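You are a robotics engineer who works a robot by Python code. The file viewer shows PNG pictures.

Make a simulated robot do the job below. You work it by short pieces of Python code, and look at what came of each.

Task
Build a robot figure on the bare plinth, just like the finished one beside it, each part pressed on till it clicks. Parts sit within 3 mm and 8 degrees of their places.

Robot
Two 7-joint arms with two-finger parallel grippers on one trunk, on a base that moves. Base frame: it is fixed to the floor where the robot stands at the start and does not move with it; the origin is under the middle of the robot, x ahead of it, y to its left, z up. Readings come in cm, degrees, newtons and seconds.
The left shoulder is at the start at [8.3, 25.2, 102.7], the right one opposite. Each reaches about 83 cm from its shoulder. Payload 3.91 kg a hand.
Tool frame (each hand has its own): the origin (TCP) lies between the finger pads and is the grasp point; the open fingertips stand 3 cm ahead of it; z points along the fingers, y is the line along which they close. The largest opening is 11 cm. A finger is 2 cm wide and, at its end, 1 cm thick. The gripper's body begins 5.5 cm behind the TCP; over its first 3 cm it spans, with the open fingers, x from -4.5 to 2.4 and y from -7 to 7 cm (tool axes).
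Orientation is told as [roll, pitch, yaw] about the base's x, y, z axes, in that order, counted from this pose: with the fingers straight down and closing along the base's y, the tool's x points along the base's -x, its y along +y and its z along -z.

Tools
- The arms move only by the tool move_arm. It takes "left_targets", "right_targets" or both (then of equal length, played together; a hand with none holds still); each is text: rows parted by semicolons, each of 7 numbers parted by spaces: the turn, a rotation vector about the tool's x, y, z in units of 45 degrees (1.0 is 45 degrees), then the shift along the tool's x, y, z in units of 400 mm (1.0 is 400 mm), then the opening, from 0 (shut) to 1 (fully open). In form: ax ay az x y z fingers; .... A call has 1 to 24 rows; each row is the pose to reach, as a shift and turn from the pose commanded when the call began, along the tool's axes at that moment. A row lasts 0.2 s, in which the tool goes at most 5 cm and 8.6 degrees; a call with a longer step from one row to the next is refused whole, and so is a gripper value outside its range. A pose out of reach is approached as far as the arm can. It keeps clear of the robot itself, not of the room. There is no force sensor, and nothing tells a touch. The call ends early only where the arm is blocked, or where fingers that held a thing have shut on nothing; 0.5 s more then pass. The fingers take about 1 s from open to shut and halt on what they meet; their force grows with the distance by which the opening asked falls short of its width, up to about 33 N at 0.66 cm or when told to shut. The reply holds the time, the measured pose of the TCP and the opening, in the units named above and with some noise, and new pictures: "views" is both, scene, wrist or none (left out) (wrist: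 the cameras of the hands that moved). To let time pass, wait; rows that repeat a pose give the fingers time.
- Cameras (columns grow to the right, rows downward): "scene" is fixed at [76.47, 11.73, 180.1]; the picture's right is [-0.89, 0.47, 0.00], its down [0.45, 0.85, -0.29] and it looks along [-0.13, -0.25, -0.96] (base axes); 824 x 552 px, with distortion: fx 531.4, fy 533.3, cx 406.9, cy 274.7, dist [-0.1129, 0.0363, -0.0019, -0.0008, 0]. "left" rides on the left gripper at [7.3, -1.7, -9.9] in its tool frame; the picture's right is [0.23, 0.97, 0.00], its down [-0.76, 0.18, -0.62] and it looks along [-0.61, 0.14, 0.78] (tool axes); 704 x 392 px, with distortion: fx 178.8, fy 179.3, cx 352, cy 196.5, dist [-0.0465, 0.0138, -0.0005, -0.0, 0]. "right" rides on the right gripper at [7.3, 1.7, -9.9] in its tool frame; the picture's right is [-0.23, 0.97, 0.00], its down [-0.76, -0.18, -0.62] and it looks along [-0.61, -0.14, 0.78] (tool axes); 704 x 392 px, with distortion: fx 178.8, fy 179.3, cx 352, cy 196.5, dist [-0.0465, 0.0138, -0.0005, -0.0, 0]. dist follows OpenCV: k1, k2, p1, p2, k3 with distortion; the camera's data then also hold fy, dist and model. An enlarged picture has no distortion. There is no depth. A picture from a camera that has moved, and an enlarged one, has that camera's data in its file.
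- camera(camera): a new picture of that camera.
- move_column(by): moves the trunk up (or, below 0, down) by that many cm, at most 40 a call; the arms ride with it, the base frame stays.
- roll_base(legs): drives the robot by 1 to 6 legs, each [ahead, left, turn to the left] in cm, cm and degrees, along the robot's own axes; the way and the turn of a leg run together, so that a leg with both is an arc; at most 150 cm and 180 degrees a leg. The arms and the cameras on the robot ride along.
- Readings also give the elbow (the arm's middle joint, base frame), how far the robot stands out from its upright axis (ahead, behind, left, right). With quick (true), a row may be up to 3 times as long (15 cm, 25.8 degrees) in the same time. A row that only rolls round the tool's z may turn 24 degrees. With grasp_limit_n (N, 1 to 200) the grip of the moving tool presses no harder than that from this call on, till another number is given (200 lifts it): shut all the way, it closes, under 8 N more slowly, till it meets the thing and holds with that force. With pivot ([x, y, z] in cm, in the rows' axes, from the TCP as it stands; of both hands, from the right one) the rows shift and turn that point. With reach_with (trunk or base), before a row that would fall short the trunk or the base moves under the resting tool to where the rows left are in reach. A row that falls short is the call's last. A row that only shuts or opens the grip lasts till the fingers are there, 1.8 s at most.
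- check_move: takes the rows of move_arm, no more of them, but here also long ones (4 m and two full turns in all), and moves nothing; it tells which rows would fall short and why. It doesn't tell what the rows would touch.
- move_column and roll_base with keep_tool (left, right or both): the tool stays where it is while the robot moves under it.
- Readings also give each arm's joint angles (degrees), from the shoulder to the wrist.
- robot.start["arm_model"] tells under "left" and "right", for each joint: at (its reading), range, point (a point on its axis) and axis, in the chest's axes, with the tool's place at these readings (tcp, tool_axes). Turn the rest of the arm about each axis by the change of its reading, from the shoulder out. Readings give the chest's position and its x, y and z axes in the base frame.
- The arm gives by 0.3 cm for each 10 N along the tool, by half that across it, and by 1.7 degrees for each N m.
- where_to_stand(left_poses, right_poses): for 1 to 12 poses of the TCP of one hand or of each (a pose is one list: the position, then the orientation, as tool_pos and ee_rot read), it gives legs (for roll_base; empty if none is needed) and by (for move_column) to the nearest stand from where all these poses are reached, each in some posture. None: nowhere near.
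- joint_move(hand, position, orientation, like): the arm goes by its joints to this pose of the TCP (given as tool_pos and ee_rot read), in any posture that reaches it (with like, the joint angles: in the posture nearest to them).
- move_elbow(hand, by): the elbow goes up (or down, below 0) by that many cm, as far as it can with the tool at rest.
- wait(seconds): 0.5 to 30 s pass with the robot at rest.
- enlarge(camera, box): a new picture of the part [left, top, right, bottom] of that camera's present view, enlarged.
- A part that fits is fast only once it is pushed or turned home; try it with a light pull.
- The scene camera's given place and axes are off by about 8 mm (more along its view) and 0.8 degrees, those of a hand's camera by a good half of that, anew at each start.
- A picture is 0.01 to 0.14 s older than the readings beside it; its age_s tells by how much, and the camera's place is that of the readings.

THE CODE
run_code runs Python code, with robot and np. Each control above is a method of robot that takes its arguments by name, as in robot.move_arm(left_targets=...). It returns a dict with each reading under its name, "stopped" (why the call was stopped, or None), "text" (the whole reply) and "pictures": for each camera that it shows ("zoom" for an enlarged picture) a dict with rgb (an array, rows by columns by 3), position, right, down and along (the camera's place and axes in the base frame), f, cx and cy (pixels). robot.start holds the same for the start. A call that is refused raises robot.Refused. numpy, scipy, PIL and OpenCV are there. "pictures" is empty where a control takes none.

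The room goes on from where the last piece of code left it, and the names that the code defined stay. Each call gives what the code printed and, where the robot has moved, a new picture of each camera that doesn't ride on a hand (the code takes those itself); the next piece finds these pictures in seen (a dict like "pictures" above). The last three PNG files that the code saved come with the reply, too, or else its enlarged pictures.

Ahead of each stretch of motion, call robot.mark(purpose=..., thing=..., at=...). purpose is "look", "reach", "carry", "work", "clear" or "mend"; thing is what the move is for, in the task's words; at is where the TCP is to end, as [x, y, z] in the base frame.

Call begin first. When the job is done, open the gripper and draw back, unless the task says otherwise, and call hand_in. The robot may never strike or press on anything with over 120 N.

Request:
begin()

```text
The code runs in /workdir/runs/start0.
time: 0.0
left_tool_pos: [50.64, 3.32, 107.92]
left_ee_rot: [0.0, 0.0, 0.1]
left_finger_gap: 10.99
left_joint angles: [144.9, 12.3, -76.4, 78.4, -72.6, 110.9, -108.1]
left_elbow: [38.97, 29.43, 114.97]
right_tool_pos: [48.01, -35.73, 103.79]
right_ee_rot: [-0.1, 0.0, 0.0]
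right_finger_gap: 10.99
right_joint angles: [7.6, 129.4, 38.2, 100.0, 124.9, -88.6, 31.4]
right_elbow: [20.55, -49.57, 121.91]
trunk travel left (down, up): [-28.8, 22.7]
robot x, y, heading: [0.03, -0.35, -0.1]
stands out: [55.2, 31.7, 36.6, 57.8]
chest position: [6.62, -0.07, 103.91]
chest axes: [[0.8265, 0.0, -0.5629], [0.0, 1.0, 0.0], [0.5629, 0.0, 0.8265]]
at 0 s; pictures: scene
```

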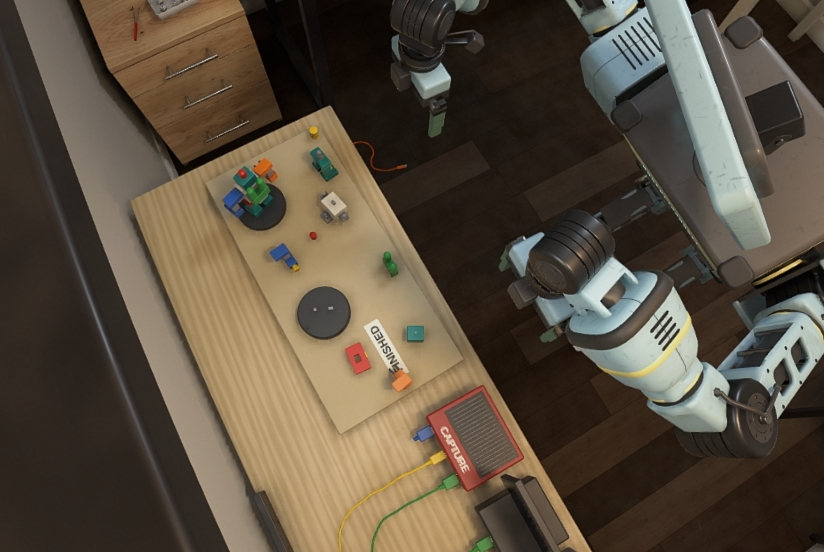

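```python
import cv2, json
from PIL import Image
print(robot.start.keys())
print({k:v for k,v in robot.start['pictures']['scene'].items() if k!='rgb'})
print(robot.start['arm_model'])
r=robot.enlarge(camera='scene',box=[190,100,480,440])
r=robot.enlarge(camera='scene',box=[205,145,305,240])
r=robot.enlarge(camera='scene',box=[280,115,380,240])
print(r['text'])
print({k:(v if k!='rgb' else v.shape) for k,v in r['pictures']['zoom'].items()})
```

```text
dict_keys(['stopped', 'text', 'time', 'left_tool_pos', 'left_ee_rot', 'left_finger_gap', 'left_joint angles', 'left_elbow', 'right_tool_pos', 'right_ee_rot', 'right_finger_gap', 'right_joint angles', 'right_elbow', 'trunk travel left (down, up)', 'robot x, y, heading', 'stands out', 'chest position', 'chest axes', 'pictures', 'arm_model'])
{'position': array([ 76.47,  11.73, 180.1 ]), 'right': array([-0.8851,  0.4655,  0.    ]), 'down': array([ 0.4458,  0.8476, -0.288 ]), 'along': array([-0.134 , -0.2549, -0.9576]), 'f': 531.4, 'cx': 406.9, 'cy': 274.7, 'fy': 533.3, 'dist': array([-0.1129,  0.0363, -0.0019, -0.0008,  0.    ]), 'model': 'radial', 'age_s': 0.072}
{'left': {'at': [144.94, 12.27, -76.4, 78.44, -72.6, 110.86, -108.12], 'range': [[-66.0, 170.0], [-23.0, 147.0], [-147.0, 147.0], [2.0, 144.0], [-164.0, 164.0], [-115.0, 115.0], [-172.0, 172.0]], 'point': [[2.0, 18.2, 0.0], [2.0, 25.2, 0.0], [7.6, 27.32, 7.99], [20.46, 29.42, 27.53], [22.55, 21.89, 34.2], [23.39, 3.34, 43.77], [26.48, 3.34, 39.23]], 'axis': [[0.0, -1.0, 0.0], [-0.8185, 0.0, 0.5745], [-0.5613, -0.2125, -0.7998], [0.8243, -0.2298, -0.5175], [-0.0401, 0.888, -0.4582], [0.7854, 0.3115, 0.5349], [-0.5629, 0.0001, 0.8265]], 'slides': [False, False, False, False, False, False, False], 'tcp': [34.08, 3.34, 28.07], 'tool_axes': [[-0.8265, -0.0005, -0.5629],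 [-0.0004, 1.0, -0.0003], [0.5629, -0.0001, -0.8265]]}, 'right': {'at': [7.65, 129.4, 38.17, 100.0, 124.89, -88.57, 31.38], 'range': [[-66.0, 170.0], [-23.0, 147.0], [-147.0, 147.0], [2.0, 144.0], [-164.0, 164.0], [-115.0, 115.0], [-172.0, 172.0]], 'point': [[2.0, -18.2, 0.0], [2.0, -25.2, 0.0], [1.16, -32.91, 6.28], [1.33, -49.74, 22.67], [8.53, -46.7, 29.35], [23.56, -35.82, 38.96], [26.65, -35.82, 34.41]], 'axis': [[0.0, -1.0, 0.0], [-0.9911, 0.0, -0.1331], [-0.0845, -0.7727, 0.6291], [-0.6934, 0.499, 0.5198], [0.7194, 0.5206, 0.4599], [0.4304, -0.8537, 0.2932], [0.563, 0.0, -0.8265]], 'slides': [False, False, False, False, False, False, False], 'tcp': [34.25, -35.82, 23.26], 'tool_axes': [[-0.8265, 0.0, -0.563], [0.0, 1.0, 0.0], [0.563, 0.0, -0.8265]]}}
4.34 times; it has an f, cx and cy of its own
{'position': array([ 76.47,  11.73, 180.1 ]), 'right': array([-0.8851,  0.4655,  0.    ]), 'down': array([ 0.4458,  0.8476, -0.288 ]), 'along': array([-0.134 , -0.2549, -0.9576]), 'f': 2304.0, 'cx': 749.4, 'cy': 699.3, 'age_s': 0.072, 'rgb': (549, 824, 3)}
at 0 s; pictures: 002_zoom.png, 003_zoom.png, 004_zoom.png
```

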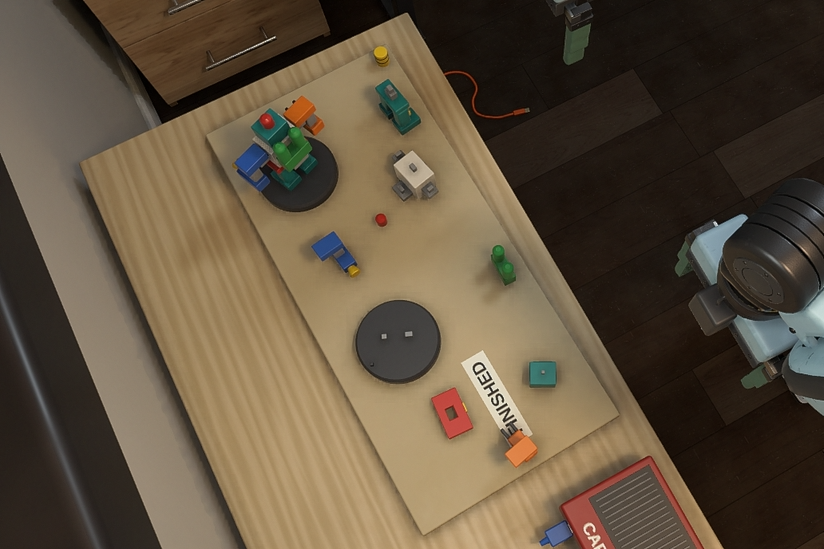

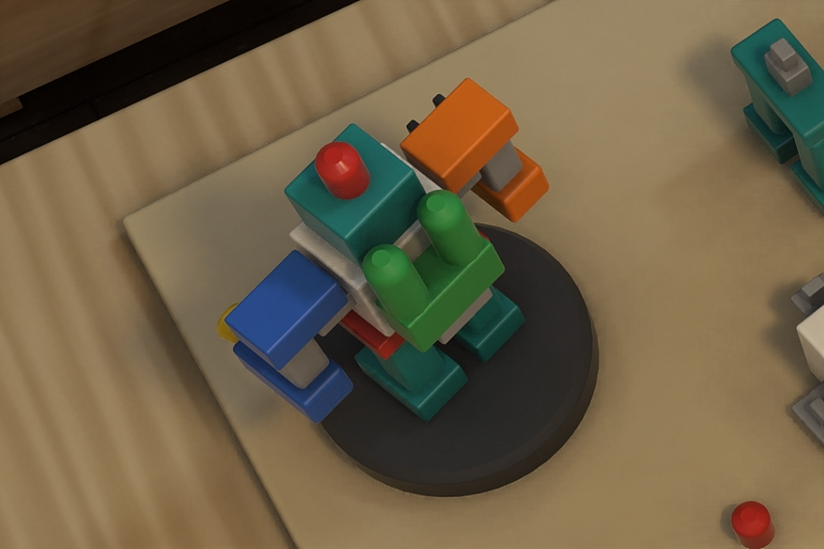

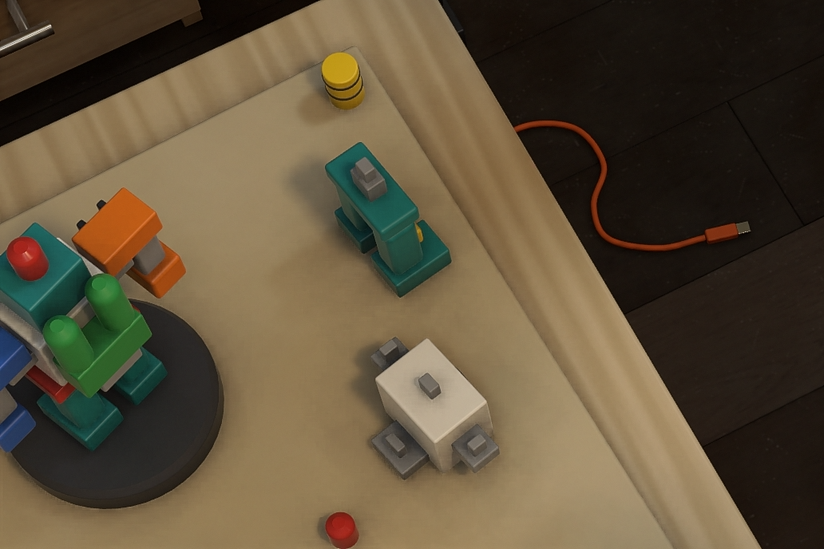

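```python
def zoom(cam,cx,cy,w=137,h=None,name=None):
    h=h or w*2/3
    r=robot.enlarge(camera=cam,box=[int(cx-w/2),int(cy-h/2),int(cx+w/2),int(cy+h/2)])
    return r['pictures']['zoom']
Z={}
Z['plinth']=zoom('scene',324,312,90)
Z['belt']=zoom('scene',385,360,110)
Z['blue']=zoom('scene',295,250,75)
```

```text
at 0 s; pictures: 005_zoom.png, 006_zoom.png, 007_zoom.png
```

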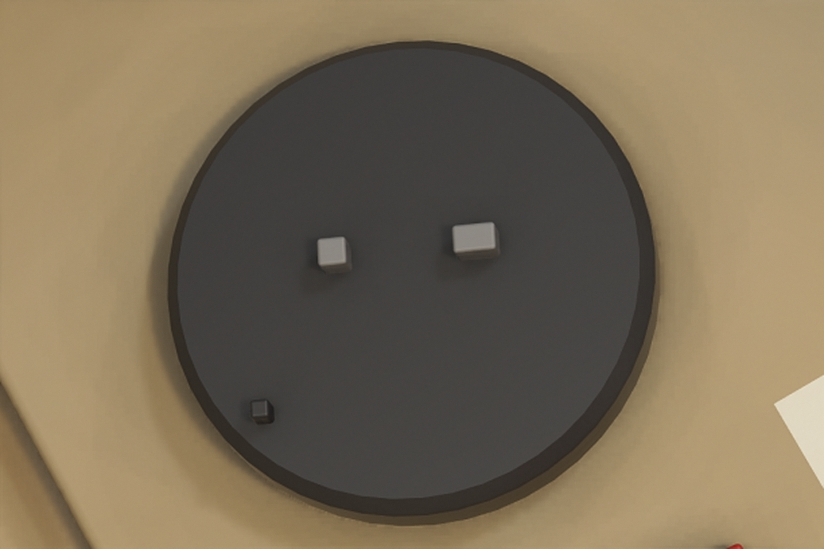

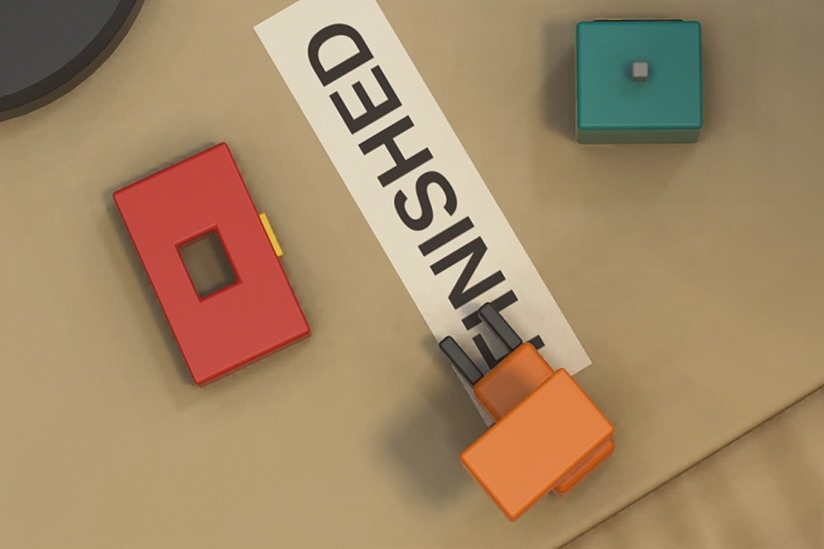

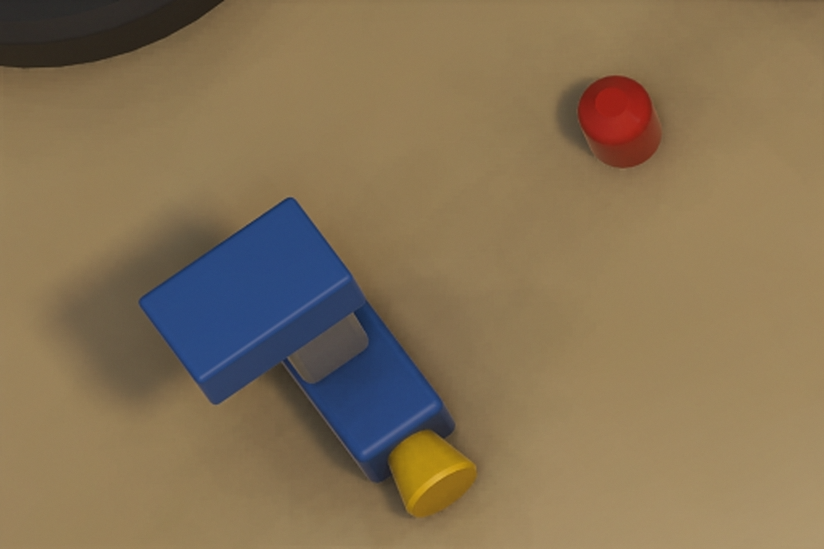

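```python
Z['legs']=zoom('scene',322,155,90)
Z['torso']=zoom('scene',333,207,60)
Z['pack']=zoom('scene',390,264,60)
```

```text
at 0 s; pictures: 008_zoom.png, 009_zoom.png, 010_zoom.png
```

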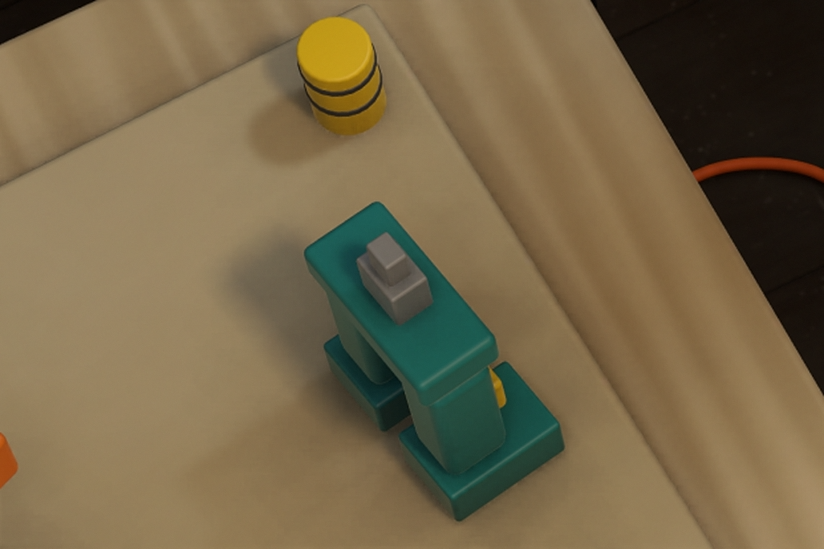

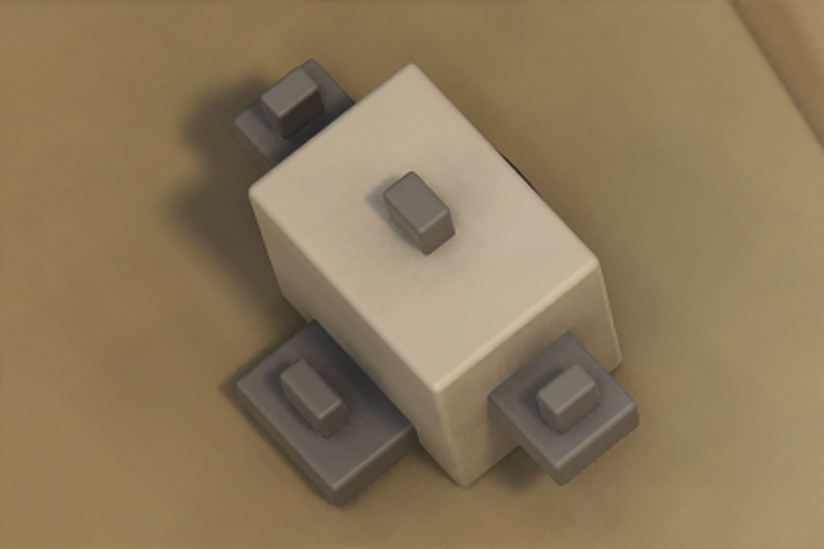

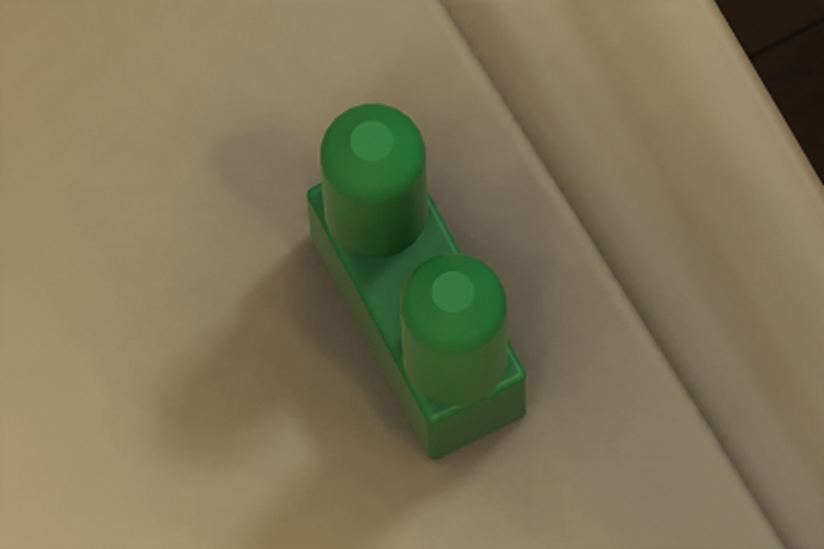

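```python
L0=robot.camera(camera='left')['pictures']['left']
R0=robot.camera(camera='right')['pictures']['right']
Image.fromarray(L0['rgb']).save('l.png');Image.fromarray(R0['rgb']).save('r.png')
Z['fin']=zoom('scene',255,192,110)
Image.fromarray(Z['fin']['rgb']).save('f.png')
print({k:v for k,v in R0.items() if k!='rgb'})
```

```text
{'position': array([ 40.49, -34.07, 113.74]), 'right': array([2.286e-01, 9.736e-01, 5.000e-04]), 'down': array([ 0.7619, -0.1793,  0.6224]), 'along': array([ 0.606 , -0.1419, -0.7827]), 'f': 178.8, 'cx': 352.0, 'cy': 196.5, 'fy': 179.3, 'dist': array([-0.0465,  0.0138, -0.0005, -0.    ,  0.    ]), 'model': 'radial', 'age_s': 0.067}
at 0 s; pictures: l.png, r.png, f.png
```

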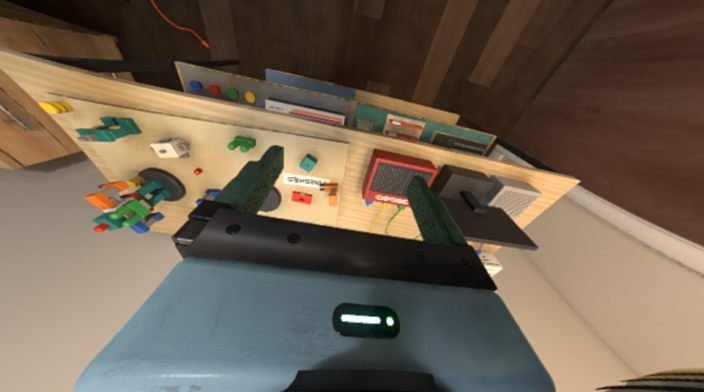

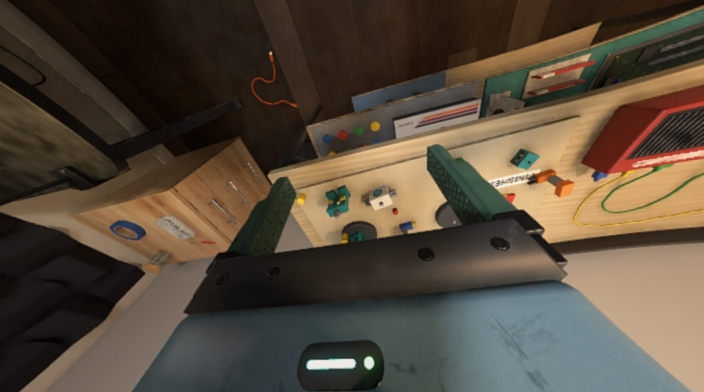

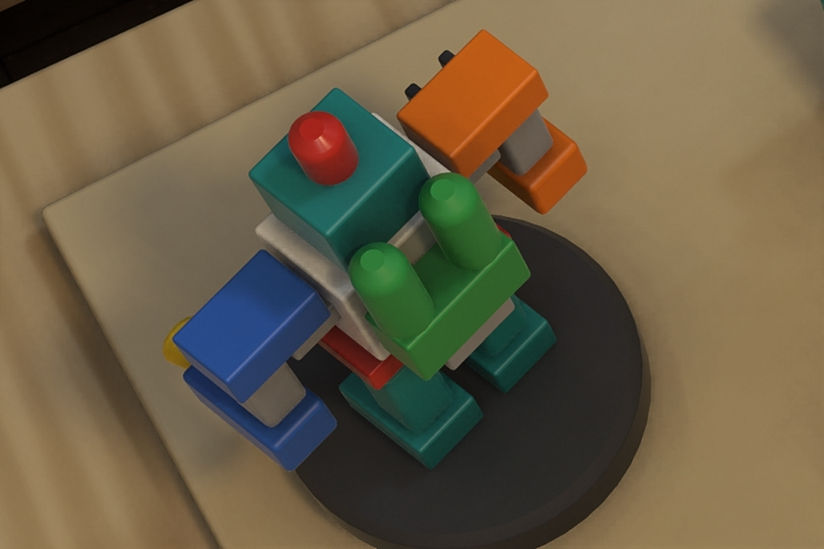

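```python
Z['Lfin']=zoom('left',135,200,120)
Z['Rfin']=zoom('right',355,215,130)
Z['Llegs']=zoom('left',120,135,170)
```

```text
at 0 s; pictures: 014_zoom.png, 015_zoom.png, 016_zoom.png
```

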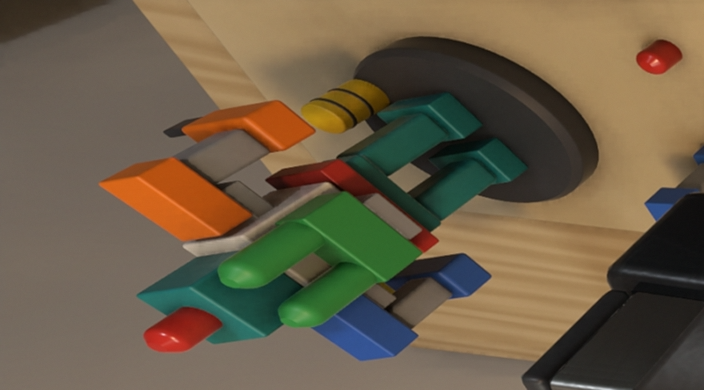

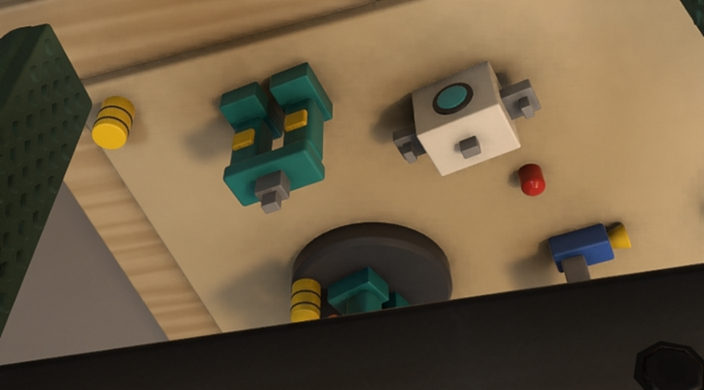

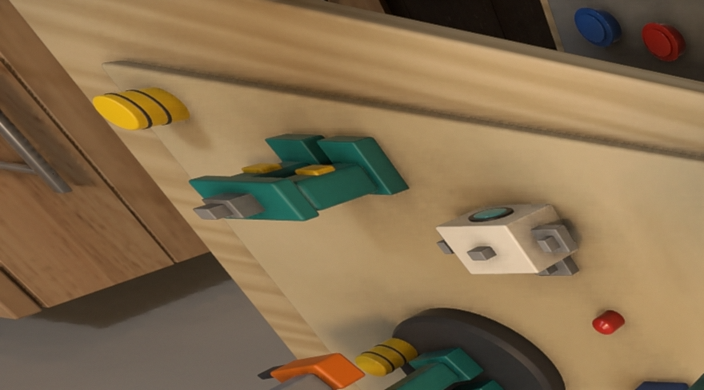

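```python
import time, os
print(os.cpu_count())
t=time.time()
Z['Lhead']=zoom('left',305,180,117)
print(time.time()-t)
Z['Rhead']=zoom('right',535,175,117)
Z['Lpack']=zoom('left',210,155,117)
for k in Z: print(k,Z[k]['f'],Z[k]['cx'],Z[k]['cy'],Z[k]['rgb'].shape, Z[k]['position'])
```

```text
2
1.017087459564209
plinth 4811.2 1167.2 -65.1 (549, 824, 3) [ 76.47  11.73 180.1 ]
belt 3948.1 576.0 -357.9 (549, 824, 3) [ 76.47  11.73 180.1 ]
blue 5746.4 1635.4 542.3 (549, 824, 3) [ 76.47  11.73 180.1 ]
legs 4741.5 1177.8 1348.6 (549, 824, 3) [ 76.47  11.73 180.1 ]
torso 7227.5 1422.2 1195.7 (549, 824, 3) [ 76.47  11.73 180.1 ]
pack 7291.9 643.9 420.8 (549, 824, 3) [ 76.47  11.73 180.1 ]
fin 3842.9 1527.3 883.1 (549, 824, 3) [ 76.47  11.73 180.1 ]
Lfin 841.0 1403.1 177.3 (390, 704, 3) [ 43.21   1.53 117.77]
Rfin 795.9 338.4 113.7 (390, 704, 3) [ 40.49 -34.07 113.74]
Llegs 595.8 1135.7 407.9 (390, 704, 3) [ 43.21   1.53 117.77]
Lhead 881.2 590.9 277.9 (390, 704, 3) [ 43.21   1.53 117.77]
Rhead 863.7 -559.1 301.7 (390, 704, 3) [ 40.49 -34.07 113.74]
Lpack 862.5 1060.8 401.9 (390, 704, 3) [ 43.21   1.53 117.77]
at 0 s; pictures: 017_zoom.png, 018_zoom.png, 019_zoom.png
```

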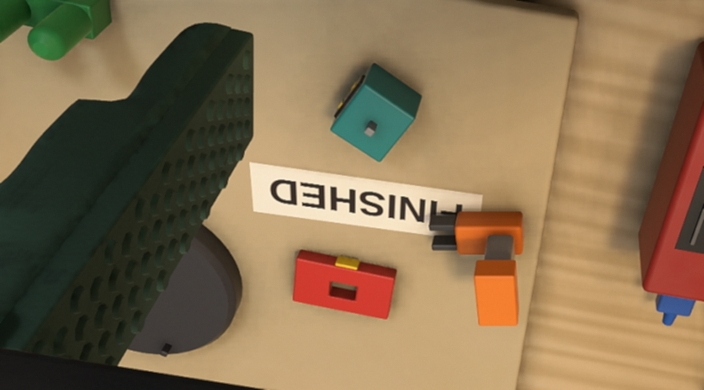

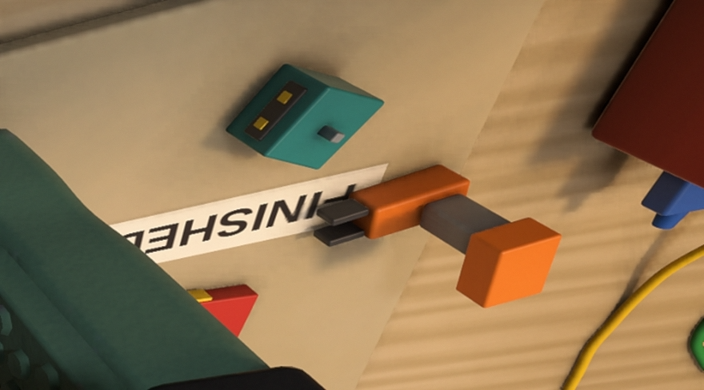

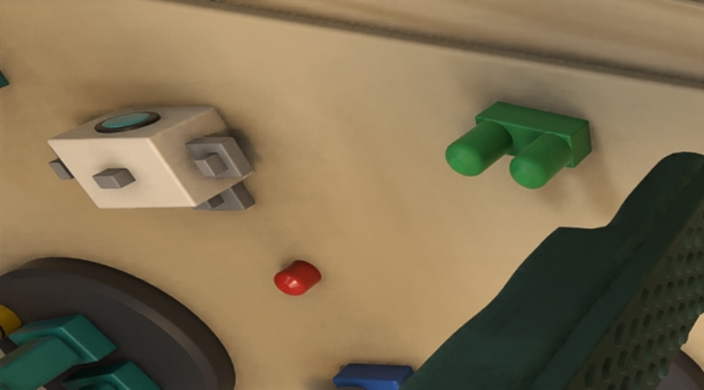

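```python
from scipy.spatial.transform import Rotation as Rot
from scipy.optimize import least_squares
np.set_printoptions(precision=3,suppress=True,linewidth=160)
def camR(p): return np.stack([p['right'],p['down'],p['along']],1)
def ray(p,uv):
    d=camR(p)@np.array([(uv[0]-p['cx'])/p['f'],(uv[1]-p['cy'])/p['f'],1.]); return np.array(p['position'],float),d/np.linalg.norm(d)
def proj(p,X):
    c=(np.atleast_2d(X)-p['position'])@camR(p); return np.stack([p['f']*c[:,0]/c[:,2]+p['cx'],p['f']*c[:,1]/c[:,2]+p['cy']],1)
def tri(obs):
    A=np.zeros((3,3));b=np.zeros(3)
    rs=[ray(Z[k] if isinstance(k,str) else k,uv) for k,uv in obs]
    for o,d in rs:
        M=np.eye(3)-np.outer(d,d);A+=M;b+=M@o
    X=np.linalg.solve(A,b)
    return X,[round(float(np.linalg.norm(np.cross(X-o,d))),2) for o,d in rs]
def onz(p,uv,z):
    o,d=ray(Z[p] if isinstance(p,str) else p,uv); return o+d*(z-o[2])/d[2]
print('head peg',tri([('belt',(640,69)),('Lhead',(369,130)),('Rhead',(338,137))]))
print('torso peg',tri([('torso',(415,202)),('Lpack',(103,179)),('Rfin',(471,151))]))
print('legs peg',tri([('legs',(386,250)),('Llegs',(205,212)),('Rfin',(273,207))]))
print('barrel top',tri([('legs',(335,49)),('Llegs',(119,112)),('Rfin',(109,135))]))
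print('label corner',tri([('belt',(254,27)),('Lhead',(254,211))]))
print('label corner2',tri([('belt',(592,362)),('Lhead',(482,195)),('Rhead',(388,163))]))
print('lamp',tri([('blue',(611,102)),('Lpack',(285,281)),('Rfin',(534,187))]))
print('orange top corner',tri([('belt',(513,521)),('Lhead',(516,325)),('Rhead',(543,293))]))
print('fin lamp',tri([('fin',(313,126)),('Lfin',(152,339))]))
```

```text
head peg (array([65.406, -3.408, 82.087]), [1.17, 0.74, 1.04])
torso peg (array([ 68.176, -34.19 ,  83.152]), [0.71, 0.79, 0.61])
legs peg (array([ 66.523, -43.88 ,  86.343]), [0.53, 0.73, 0.44])
barrel top (array([ 64.803, -52.974,  80.454]), [0.45, 0.65, 0.32])
label corner (array([ 74.536, -10.401,  76.852]), [0.11, 0.11])
label corner2 (array([69.716,  2.221, 79.104]), [1.17, 0.73, 1.12])
lamp (array([ 74.611, -31.067,  79.997]), [0.8, 0.85, 0.76])
orange top corner (array([73.462,  5.139, 84.66 ]), [1.12, 0.83, 1.14])
fin lamp (array([ 81.753, -42.795,  94.387]), [0.4, 0.4])
at 0 s; pictures: none, as the robot has not moved
```

```python
for i in range(4):
    r=robot.camera(camera='right')
    p=r['pictures']['right']
    print({k:v for k,v in r.items() if k not in('pictures',)})
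    print(p['position'],p['along'].tolist(),p['right'].tolist())
for k,uv,z in [('plinth',(332,251),79.5),('plinth',(475,238),79.5),('plinth',(260,409),79.5),('belt',(210,262),78.5),('blue',(245,288),85),('pack',(410,215),83)]:
    print(k,onz(k,uv,z))
print([m for m in dir(robot) if not m.startswith('_')])
```

```text
{'stopped': None, 'text': 'taken', 'taken': ''}
[ 40.49 -34.07 113.74] [0.606, -0.1419, -0.7827] [0.2286, 0.9736, 0.0005]
{'stopped': None, 'text': 'taken', 'taken': ''}
[ 40.49 -34.07 113.74] [0.606, -0.1419, -0.7827] [0.2286, 0.9736, 0.0005]
{'stopped': None, 'text': 'taken', 'taken': ''}
[ 40.49 -34.07 113.74] [0.606, -0.1419, -0.7827] [0.2286, 0.9736, 0.0005]
{'stopped': None, 'text': 'taken', 'taken': ''}
[ 40.49 -34.07 113.74] [0.606, -0.1419, -0.7827] [0.2286, 0.9736, 0.0005]
plinth [ 81.512 -17.117  79.5  ]
plinth [ 78.679 -15.95   79.5  ]
plinth [ 84.308 -14.711  79.5  ]
belt [78.298 -4.984 78.5  ]
blue [ 82.552 -29.038  85.   ]
pack [ 64.383 -18.311  83.   ]
['Refused', 'start']
at 0 s; pictures: none, as the robot has not moved
```

```python
Z['Rf1']=zoom('right',262,215,150,84)
Z['Rf2']=zoom('right',470,183,150,84)
Z['Sf']=zoom('scene',432,100,137)
```

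```text
at 0 s; pictures: 024_zoom.png, 025_zoom.png, 026_zoom.png
```

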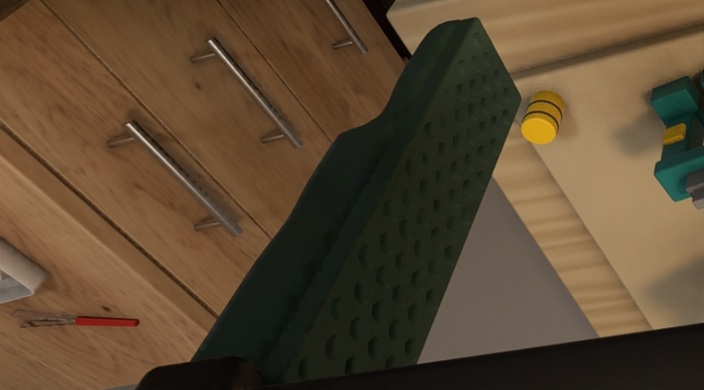

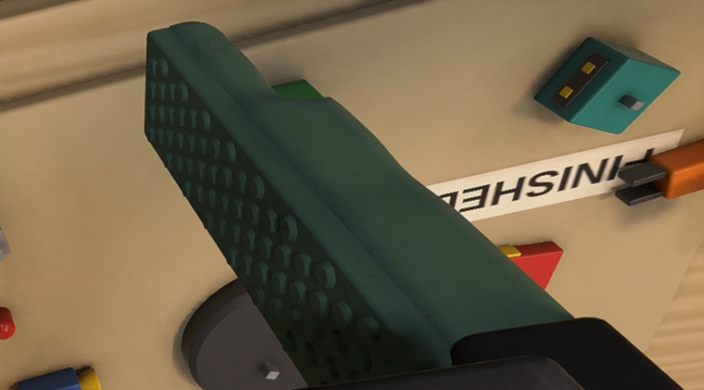

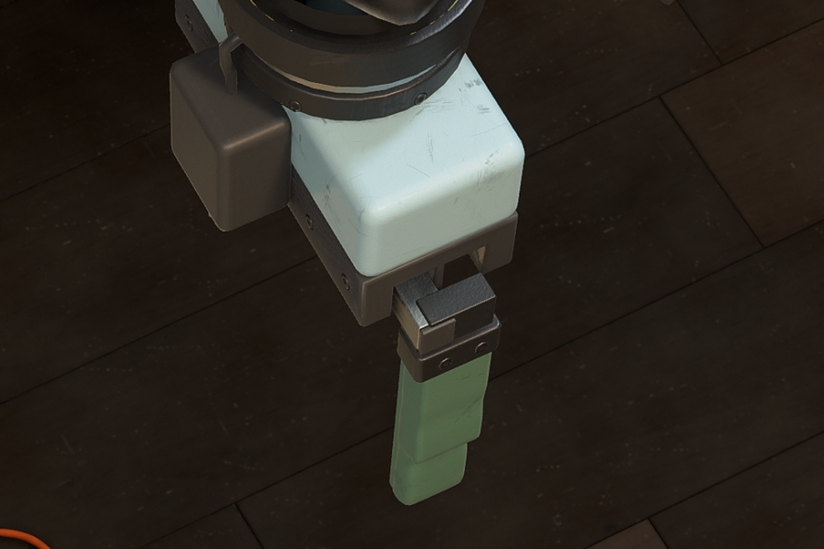

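```python
Z['Lf1']=zoom('left',250,180,150,84)
Z['Lf2']=zoom('left',435,210,150,84)
Z['Sf2']=zoom('scene',535,295,170)
```

```text
at 0 s; pictures: 027_zoom.png, 028_zoom.png, 029_zoom.png
```

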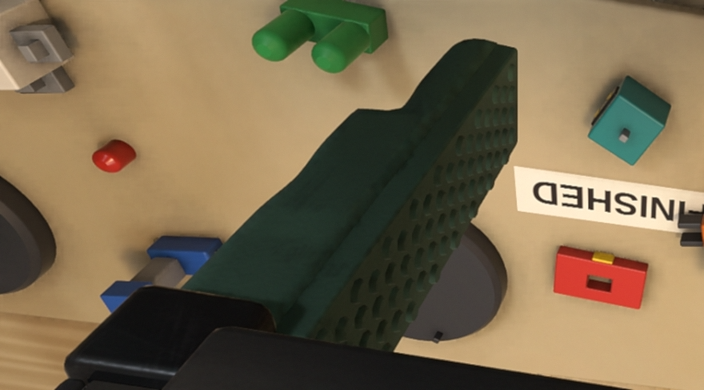

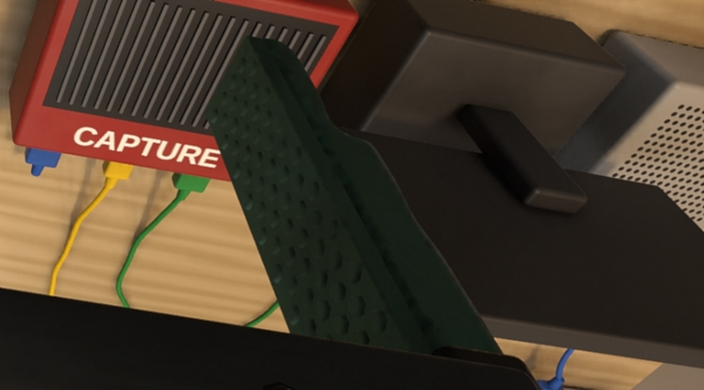

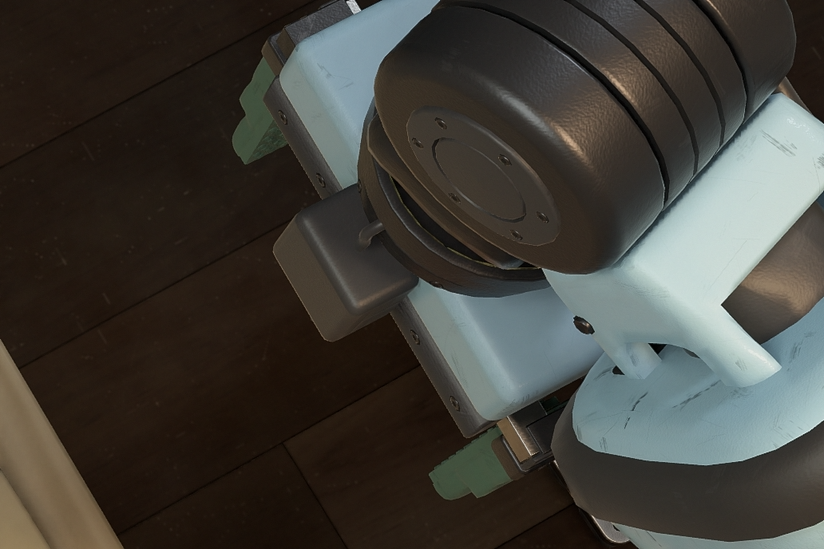

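```python
import pickle
def camof(k): return 'left' if k[0]=='L' else 'right' if k[0]=='R' else 'scene'
R0tool=np.diag([-1.,1,-1])
def toolR(rpy): return Rot.from_euler('xyz',rpy,degrees=True).as_matrix()@R0tool
def orth(M):
    u,s,v=np.linalg.svd(M); return u@v
print(orth(camR(L0)).T@R0tool, orth(camR(R0)).T@R0tool)
pts={
'hp':[('belt',(640,69)),('Lhead',(369,130)),('Rhead',(338,137))],
'h1':[('belt',(578,22)),('Lhead',(331,126)),('Rhead',(267,156))],
'h2':[('belt',(701,22)),('Lhead',(366,88)),('Rhead',(331,88))],
'h3':[('belt',(702,128)),('Lhead',(414,120)),('Rhead',(384,101))],
'h4':[('belt',(578,129)),('Lhead',(381,161)),('Rhead',(317,169))],
'l1':[('belt',(254,27)),('Lhead',(254,211))],
'l2':[('belt',(592,362)),('Lhead',(482,195)),('Rhead',(388,163))],
't1':[('torso',(412,64)),('Lpack',(48,140)),('Rfin',(416,134))],
't2':[('torso',(599,262)),('Lpack',(150,138)),('Rfin',(501,106))],
't3':[('torso',(437,390)),('Lpack',(193,206)),('Rfin',(520,146))],
't4':[('torso',(250,190)),('Lpack',(99,208)),('Rfin',(443,175))],
'tp':[('torso',(415,202)),('Lpack',(105,179)),('Rfin',(471,151))],
'm1':[('legs',(366,5)),('Llegs',(103,63))],
'pp':[('plinth',(475,238)),('Rf2',(272,375))],
'pb':[('plinth',(260,409)),('Lhead',(165,350))],
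'o1':[('belt',(513,521)),('Lhead',(516,325)),('Rhead',(543,293))],
'o2':[('belt',(460,458)),('Lhead',(479,325)),('Rhead',(486,308))],
'o3':[('belt',(564,368)),('Rhead',(500,250))],
'o4':[('belt',(614,428)),('Rhead',(561,234))],
'b1':[('belt',(113,194)),('Lhead',(293,302))],
'b2':[('belt',(198,385)),('Lhead',(388,319))],
'b3':[('belt',(311,332)),('Lhead',(396,275)),('Rhead',(258,294))],
'lp':[('legs',(386,250)),('Llegs',(205,212)),('Rfin',(273,207))],
'bt':[('legs',(335,49)),('Llegs',(116,112)),('Rfin',(109,135))],
'fl':[('fin',(313,126)),('Lfin',(152,339))],
}
planes=[['h1','h2','h3','h4'],['l1','l2','m1'],['t1','t2','t3','t4'],['o1','o2','o3','o4'],['b1','b2','b3']]
TL=L0['position']-R0tool@[7.3,-1.7,-9.9]; TR=R0['position']-R0tool@[7.3,1.7,-9.9]
print(TL,TR)
fing=[('Rf1',(477,17),'r',(1,-1)),('Rf1',(522,100),'r',(-1,-1)),('Rf2',(147,33),'r',(1,1)),('Rf2',(144,131),'r',(-1,1)),
('Lf1',(517,48),'l',(1,-1)),('Lf1',(517,143),'l',(-1,-1)),('Lf2',(250,37),'l',(1,1)),('Lf2',(207,115),'l',(-1,1)),
('Sf2',(245,163),'l',(-1,-1)),('Sf2',(429,474),'l',(-1,1)),('Sf',(390,484),'r',(-1,1))]
names=list(pts); X0=np.array([tri(pts[n])[0] for n in names])
def corr(p,d):
    q=dict(p); R=orth(camR(p)); q['position']=p['position']+R@d[:3]; R=R@Rot.from_rotvec(np.radians(d[3:])).as_matrix()
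    q['right'],q['down'],q['along']=R.T; return q
def res0(x,show=False):
    D={'scene':x[:6],'left':x[6:12],'right':x[12:18]}; fw=x[18]; X=x[19:].reshape(-1,3); out=[]
    C={k:corr(Z[k],D[camof(k)]) for k in Z}
    for n,Xi in zip(names,X):
        for k,uv in pts[n]:
            e=proj(C[k],Xi)[0]-uv; out+=list(e/1.5)
            if show: print(n,k,e)
    for k,uv,h,(sx,sy) in fing:
        e=proj(C[k],(TL if h=='l' else TR)+R0tool@[sx*fw,sy*5.5,3])[0]-uv; out+=list(e/3)
        if show: print(k,e)
    for pl in planes:
        z=np.array([X[names.index(n),2] for n in pl]); out+=list((z-z.mean())/0.03)
    out+=list(x[:6]/[.6,.6,1,.6,.6,.6])+list(x[6:18]/0.35)+[(fw-.95)/.1]
    return np.array(out)
s=least_squares(res0,np.r_[np.zeros(18),1,X0.ravel()],loss='soft_l1')
res0(s.x,True); print(s.x[:19]); 
for n,X in zip(names,s.x[19:].reshape(-1,3)): print(n,X)
D0={'scene':s.x[:6],'left':s.x[6:12],'right':s.x[12:18]}
C={k:corr(Z[k],D0[camof(k)]) for k in Z}
```

```text
[[ 0.229  0.974  0.001]
 [-0.762  0.179 -0.622]
 [-0.606  0.142  0.783]] [[-0.229  0.974 -0.001]
 [-0.762 -0.179 -0.622]
 [-0.606 -0.142  0.783]]
[ 50.51   3.23 107.87] [ 47.79 -35.77 103.84]
hp belt [ 0.646 -0.177]
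hp Lhead [0.445 0.703]
hp Rhead [-0.574  0.347]
h1 belt [1.016 0.559]
h1 Lhead [-0.469  3.271]
h1 Rhead [-2.123 -0.872]
h2 belt [-0.749  1.251]
h2 Lhead [-0.074 -4.25 ]
h2 Rhead [-0.62  -0.904]
h3 belt [-0.838 -0.801]
h3 Lhead [ 1.243 -2.02 ]
h3 Rhead [1.3   1.325]
h4 belt [ 0.276 -0.421]
h4 Lhead [-1.202  1.05 ]
h4 Rhead [1.371 0.478]
l1 belt [-0.019  0.237]
l1 Lhead [-0.341 -0.319]
l2 belt [-0.008 -0.122]
l2 Lhead [ 0.235 -0.22 ]
l2 Rhead [0.099 0.372]
t1 torso [-0.028  0.031]
t1 Lpack [-0.783 -0.644]
t1 Rfin [2.151 1.241]
t2 torso [-0.174  1.207]
t2 Lpack [-2.035 -0.188]
t2 Rfin [-1.097 -2.132]
t3 torso [-0.19  -0.449]
t3 Lpack [ 0.926 -0.92 ]
t3 Rfin [0.911 0.633]
t4 torso [0.015 0.253]
t4 Lpack [-0.107 -0.773]
t4 Rfin [-0.316  0.802]
tp torso [ 0.266 -0.448]
tp Lpack [1.149 1.158]
tp Rfin [-0.676  0.07 ]
m1 legs [ 0.182 -0.52 ]
m1 Llegs [0.538 0.407]
pp plinth [-0.774 -0.369]
pp Rf2 [  2.378 -57.865]
pb plinth [0.09  0.296]
pb Lhead [-0.862 -0.125]
o1 belt [-0.266 -0.213]
o1 Lhead [2.08 0.51]
o1 Rhead [-0.605 -1.004]
o2 belt [0.366 0.015]
o2 Lhead [1.069 0.356]
o2 Rhead [-1.19  -0.015]
o3 belt [-0.26 -0.63]
o3 Rhead [1.445 0.87 ]
o4 belt [0.162 0.021]
o4 Rhead [-0.099  0.206]
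b1 belt [-0.307  0.293]
b1 Lhead [-0.062 -1.994]
b2 belt [0.035 0.214]
b2 Lhead [-0.439 -0.266]
b3 belt [ 0.289 -0.055]
b3 Lhead [-1.067  2.642]
b3 Rhead [ 0.31  -0.412]
lp legs [0.323 0.886]
lp Llegs [-0.593  0.856]
lp Rfin [-1.834  0.004]
bt legs [ 0.051 -0.221]
bt Llegs [ 0.278 -0.104]
bt Rfin [0.086 0.212]
fl fin [ 0.028 -0.147]
fl Lfin [0.14  0.077]
Rf1 [ 0.664 -0.188]
Rf1 [ 0.148 -1.696]
Rf2 [-0.398 -1.212]
Rf2 [0.202 2.467]
Lf1 [0.144 1.176]
Lf1 [0.176 1.142]
Lf2 [-0.973 -0.919]
Lf2 [ 0.883 -1.378]
Sf2 [1.063 2.538]
Sf2 [ 0.52  -1.879]
Sf [-1.361 -6.196]
[ 0.732 -0.609 -0.033  0.174  0.502 -0.369  0.133 -0.021 -0.407  0.155  0.106 -0.087 -0.152 -0.257  0.553  0.015 -0.596 -0.056  0.951]
hp [64.597 -3.758 82.015]
h1 [65.357 -5.642 81.326]
h2 [62.626 -4.203 81.339]
h3 [63.857 -1.842 81.31 ]
h4 [66.629 -3.244 81.299]
l1 [72.685 -9.833 78.995]
l2 [68.874  1.868 78.992]
t1 [ 66.155 -36.594  82.877]
t2 [ 65.092 -32.436  82.896]
t3 [ 68.052 -31.715  82.886]
t4 [ 69.134 -35.835  82.888]
tp [ 67.121 -34.219  83.61 ]
m1 [ 62.14  -54.756  78.994]
pp [ 76.818 -15.955  79.484]
pb [ 82.342 -14.297  80.872]
o1 [72.638  4.836 84.445]
o2 [73.075  2.955 84.445]
o3 [69.895  2.19  84.419]
o4 [69.489  4.024 84.437]
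b1 [77.81  -7.443 79.782]
b2 [77.987 -2.112 79.777]
b3 [74.87  -1.991 79.77 ]
lp [ 65.407 -43.652  87.   ]
bt [ 63.634 -52.336  81.535]
fl [ 80.299 -41.796  95.351]
at 0 s; pictures: none, as the robot has not moved
```

```python
pts['pp']=[('plinth',(332,251)),('Rf2',(272,375))]
s=least_squares(res0,s.x,loss='soft_l1'); print(s.x[:19], s.x[19:].reshape(-1,3)[names.index('pp')])
D0={'scene':s.x[:6],'left':s.x[6:12],'right':s.x[12:18]}
C={k:corr(Z[k],D0[camof(k)]) for k in Z}
INTR={'scene':(531.4,533.3,406.9,274.7,[-0.1129,0.0363,-0.0019,-0.0008,0],824,552),
'left':(178.8,179.3,352,196.5,[-0.0465,0.0138,-0.0005,0,0],704,392)}
INTR['right']=INTR['left']
def projd(cam,p,X):
    fx,fy,cx,cy,d,W,H=INTR[cam]
    c=(np.atleast_2d(X)-p['position'])@camR(p)
    return cv2.projectPoints(c.astype(float),np.zeros(3),np.zeros(3),np.array([[fx,0,cx],[0,fy,cy],[0,0,1.]]),np.array(d,float))[0][:,0]
def zoomat(cam,p,X,w):
    W,H=INTR[cam][5:]; u=projd(cam,p,np.array(X,float))[0]; h=w*H/W
    u=np.clip(u,[w/2,h/2],[W-w/2,H-h/2])
    return robot.enlarge(camera=cam,box=[int(round(v)) for v in(u[0]-w/2,u[1]-h/2,u[0]+w/2,u[1]+h/2)])['pictures']['zoom']
S0=robot.start['pictures']['scene']
B0={'scene':corr(S0,D0['scene']),'left':corr(L0,D0['left']),'right':corr(R0,D0['right'])}
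def sheet(ims,fn,cols=2):
    h=max(i.shape[0] for i in ims);w=max(i.shape[1] for i in ims);rows=-(-len(ims)//cols)
    o=np.zeros((rows*h,min(cols,len(ims))*w,3),np.uint8)
    for n,i in enumerate(ims): o[n//cols*h:n//cols*h+i.shape[0],n%cols*w:n%cols*w+i.shape[1]]=i
    Image.fromarray(o).save(fn)
for k,cam,X,w in [('Rlegs','right',(65.4,-43.6,82.5),66),('Rtorso','right',(67.1,-34.2,81),60),('Llegs2','left',(65.4,-43.6,83),76),('Lblue','left',(80,-29,81.5),64),('Lorange','left',(71,3,81.5),70),('Lpack2','left',(63,-19,81),56)]:
    Z[k]=zoomat(cam,B0[cam],X,w); C[k]=corr(Z[k],D0[cam])
sheet([Z[k]['rgb'] for k in ['Rlegs','Llegs2']],'a.png',1)
sheet([Z[k]['rgb'] for k in ['Rtorso','Lpack2']],'b.png',1)
sheet([Z[k]['rgb'] for k in ['Lblue','Lorange']],'c.png',1)
```

```text
[ 0.715 -0.546  0.008  0.212  0.519 -0.402  0.131 -0.016 -0.406  0.169  0.114 -0.106 -0.159 -0.266  0.55  -0.018 -0.57  -0.069  0.952] [ 79.549 -16.545  81.347]
at 0 s; pictures: a.png, b.png, c.png
```

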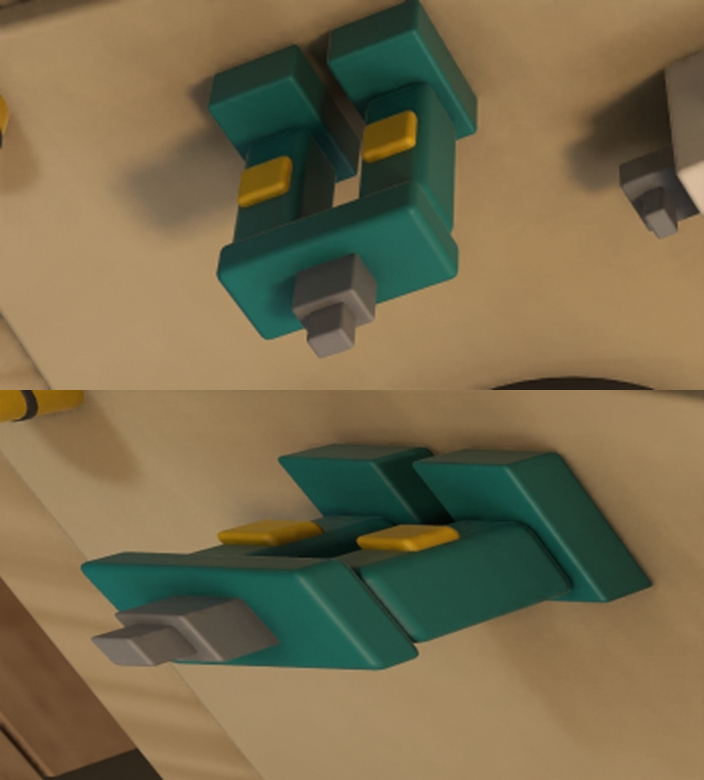

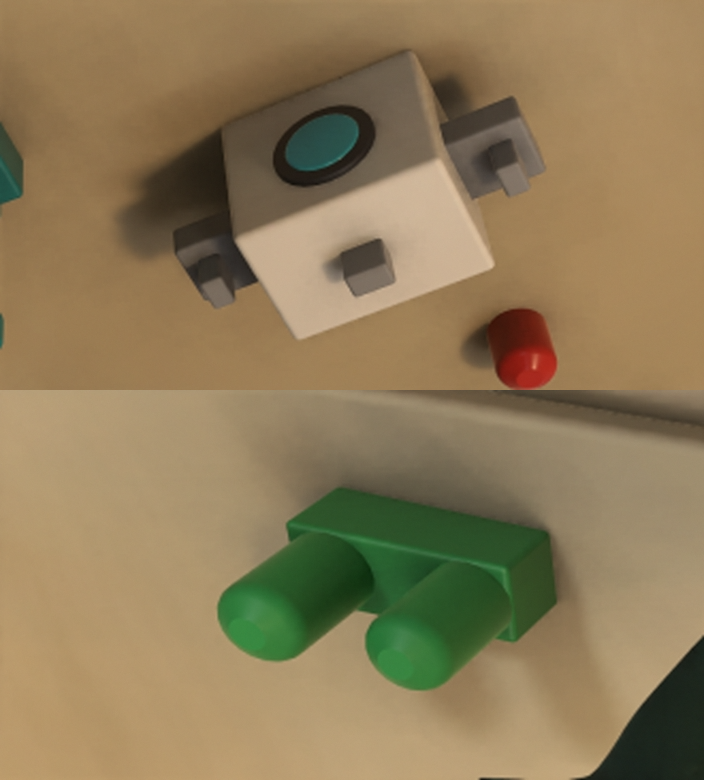

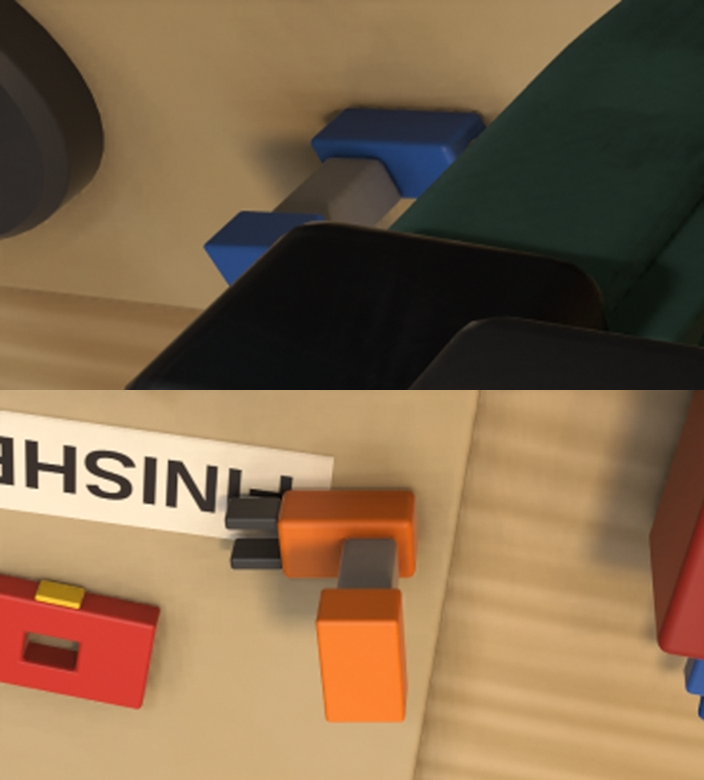

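```python
def T(*a): return tri([(C[k],uv) for k,uv in a])
def Oz(k,uv,z): return onz(C[k],uv,z)
def loc(X,o,yaw): return Rot.from_euler('z',-yaw,degrees=True).apply(np.array(X)-o)
def rect(k,uvs,z):
    X=np.array([Oz(k,u,z) for u in uvs]); a=(X[1]-X[0]+X[2]-X[3])/2; b=(X[3]-X[0]+X[2]-X[1])/2
    return X.mean(0),round(np.linalg.norm(a),2),round(np.degrees(np.arctan2(a[1],a[0])),1),round(np.linalg.norm(b),2),round(np.degrees(np.arctan2(b[1],b[0])),1)
print('legs hip',T(('legs',(379,202)),('Rlegs',(219,270)),('Llegs2',(81,175))),T(('legs',(496,338)),('Rlegs',(413,210)),('Llegs2',(298,181))))
print(rect('legs',[(304,251),(379,202),(496,338),(421,394)],85.2))
print('foot',T(('legs',(561,424)),('Rlegs',(414,32)),('Llegs2',(508,75))),T(('legs',(455,502)),('Llegs2',(606,210))),T(('Rlegs',(209,105)),('Llegs2',(279,69))))
print('waist',T(('legs',(428,279)),('Rlegs',(354,288)),('Llegs2',(181,224))))
print('torso shelf L',T(('torso',(638,404)),('Rtorso',(515,113))),'R',T(('torso',(313,58)),('Rtorso',(174,254))),'peg',T(('torso',(565,387)),('Rtorso',(511,178))), T(('torso',(289,88)),('Rtorso',(217,291))))
print('back shelf',T(('torso',(336,490)),('Lpack',(244,210))))
print('pack',T(('pack',(371,140)),('Lpack2',(245,244))),T(('pack',(452,291)),('Lpack2',(396,274))),T(('pack',(526,375)),('Lpack2',(505,179))))
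print(rect('blue',[(140,301),(290,197),(352,277),(201,382)],84.44))
print(rect('belt',[(460,458),(564,368),(614,428),(513,521)],84.44))
print('forearm',T(('belt',(528,341)),('Lorange',(279,129))),T(('belt',(474,386)),('Lorange',(283,187))),T(('blue',(444,404)),('Lblue',(447,148))))
print('plinth',rect('plinth',[(318,239),(346,237),(347,264),(319,266)],81.35),rect('plinth',[(452,226),(495,222),(497,249),(454,253)],81.35))
print([Oz('plinth',u,80.5) for u in [(178,290),(640,262),(412,48),(400,497)]])
print('fin blue',T(('fin',(226,381)),('Lfin',(362,360))),'orange',T(('fin',(484,30)),('Lfin',(100,184))),T(('fin',(540,66)),('Lfin',(131,173))),'head',T(('fin',(335,88)),('Lfin',(138,295))),'pack',T(('fin',(442,190)),('Lfin',(228,276))),T(('fin',(372,262)),('Lfin',(290,316))))
```

```text
legs hip (array([ 64.831, -45.98 ,  85.078]), [0.01, 0.05, 0.05]) (array([ 63.967, -41.635,  85.155]), [0.03, 0.06, 0.04])
(array([ 65.419, -43.535,  85.2  ]), np.float64(2.09), np.float64(-168.1), np.float64(4.47), np.float64(101.1))
foot (array([ 63.01 , -41.539,  80.471]), [0.04, 0.07, 0.04]) (array([ 66.009, -40.829,  80.499]), [0.03, 0.03]) (array([ 64.03 , -46.532,  80.436]), [0.04, 0.04])
waist (array([ 64.805, -43.026,  86.264]), [0.01, 0.01, 0.01])
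torso shelf L (array([ 65.413, -30.794,  81.48 ]), [0.03, 0.03]) R (array([ 67.317, -37.992,  81.66 ]), [0.04, 0.04]) peg (array([ 66.323, -31.126,  82.354]), [0.01, 0.01]) (array([ 67.887, -37.278,  82.419]), [0.01, 0.01])
back shelf (array([ 69.848, -32.204,  80.006]), [0.0, 0.0])
pack (array([ 62.644, -19.282,  84.152]), [0.01, 0.01]) (array([ 62.647, -16.793,  84.104]), [0.01, 0.01]) (array([ 61.875, -16.091,  81.125]), [0.01, 0.01])
(array([ 80.798, -29.202,  84.44 ]), np.float64(3.18), np.float64(-169.5), np.float64(1.91), np.float64(100.9))
(array([71.253,  3.508, 84.44 ]), np.float64(3.26), np.float64(-166.1), np.float64(1.9), np.float64(103.0))
forearm (array([70.127,  0.813, 80.431]), [0.01, 0.01]) (array([71.843,  1.186, 80.569]), [0.0, 0.0]) (array([ 78.707, -27.06 ,  80.702]), [0.05, 0.05])
plinth (array([ 79.545, -16.53 ,  81.35 ]), np.float64(0.59), np.float64(156.8), np.float64(0.58), np.float64(67.4)) (array([ 76.768, -15.434,  81.35 ]), np.float64(0.9), np.float64(158.1), np.float64(0.59), np.float64(69.0))
[array([ 82.824, -17.512,  80.5  ]), array([ 73.892, -13.572,  80.5  ]), array([ 76.196, -20.066,  80.5  ]), array([ 80.521, -11.34 ,  80.5  ])]
fin blue (array([ 84.886, -38.551,  92.22 ]), [0.39, 0.39]) orange (array([ 75.589, -44.511,  91.766]), [0.06, 0.06]) (array([ 74.701, -42.964,  91.712]), [0.02, 0.02]) head (array([ 79.527, -43.311,  93.948]), [0.06, 0.06]) pack (array([ 78.228, -39.92 ,  93.351]), [0.02, 0.02]) (array([ 80.542, -38.911,  93.291]), [0.01, 0.01])
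at 0 s; pictures: none, as the robot has not moved
```

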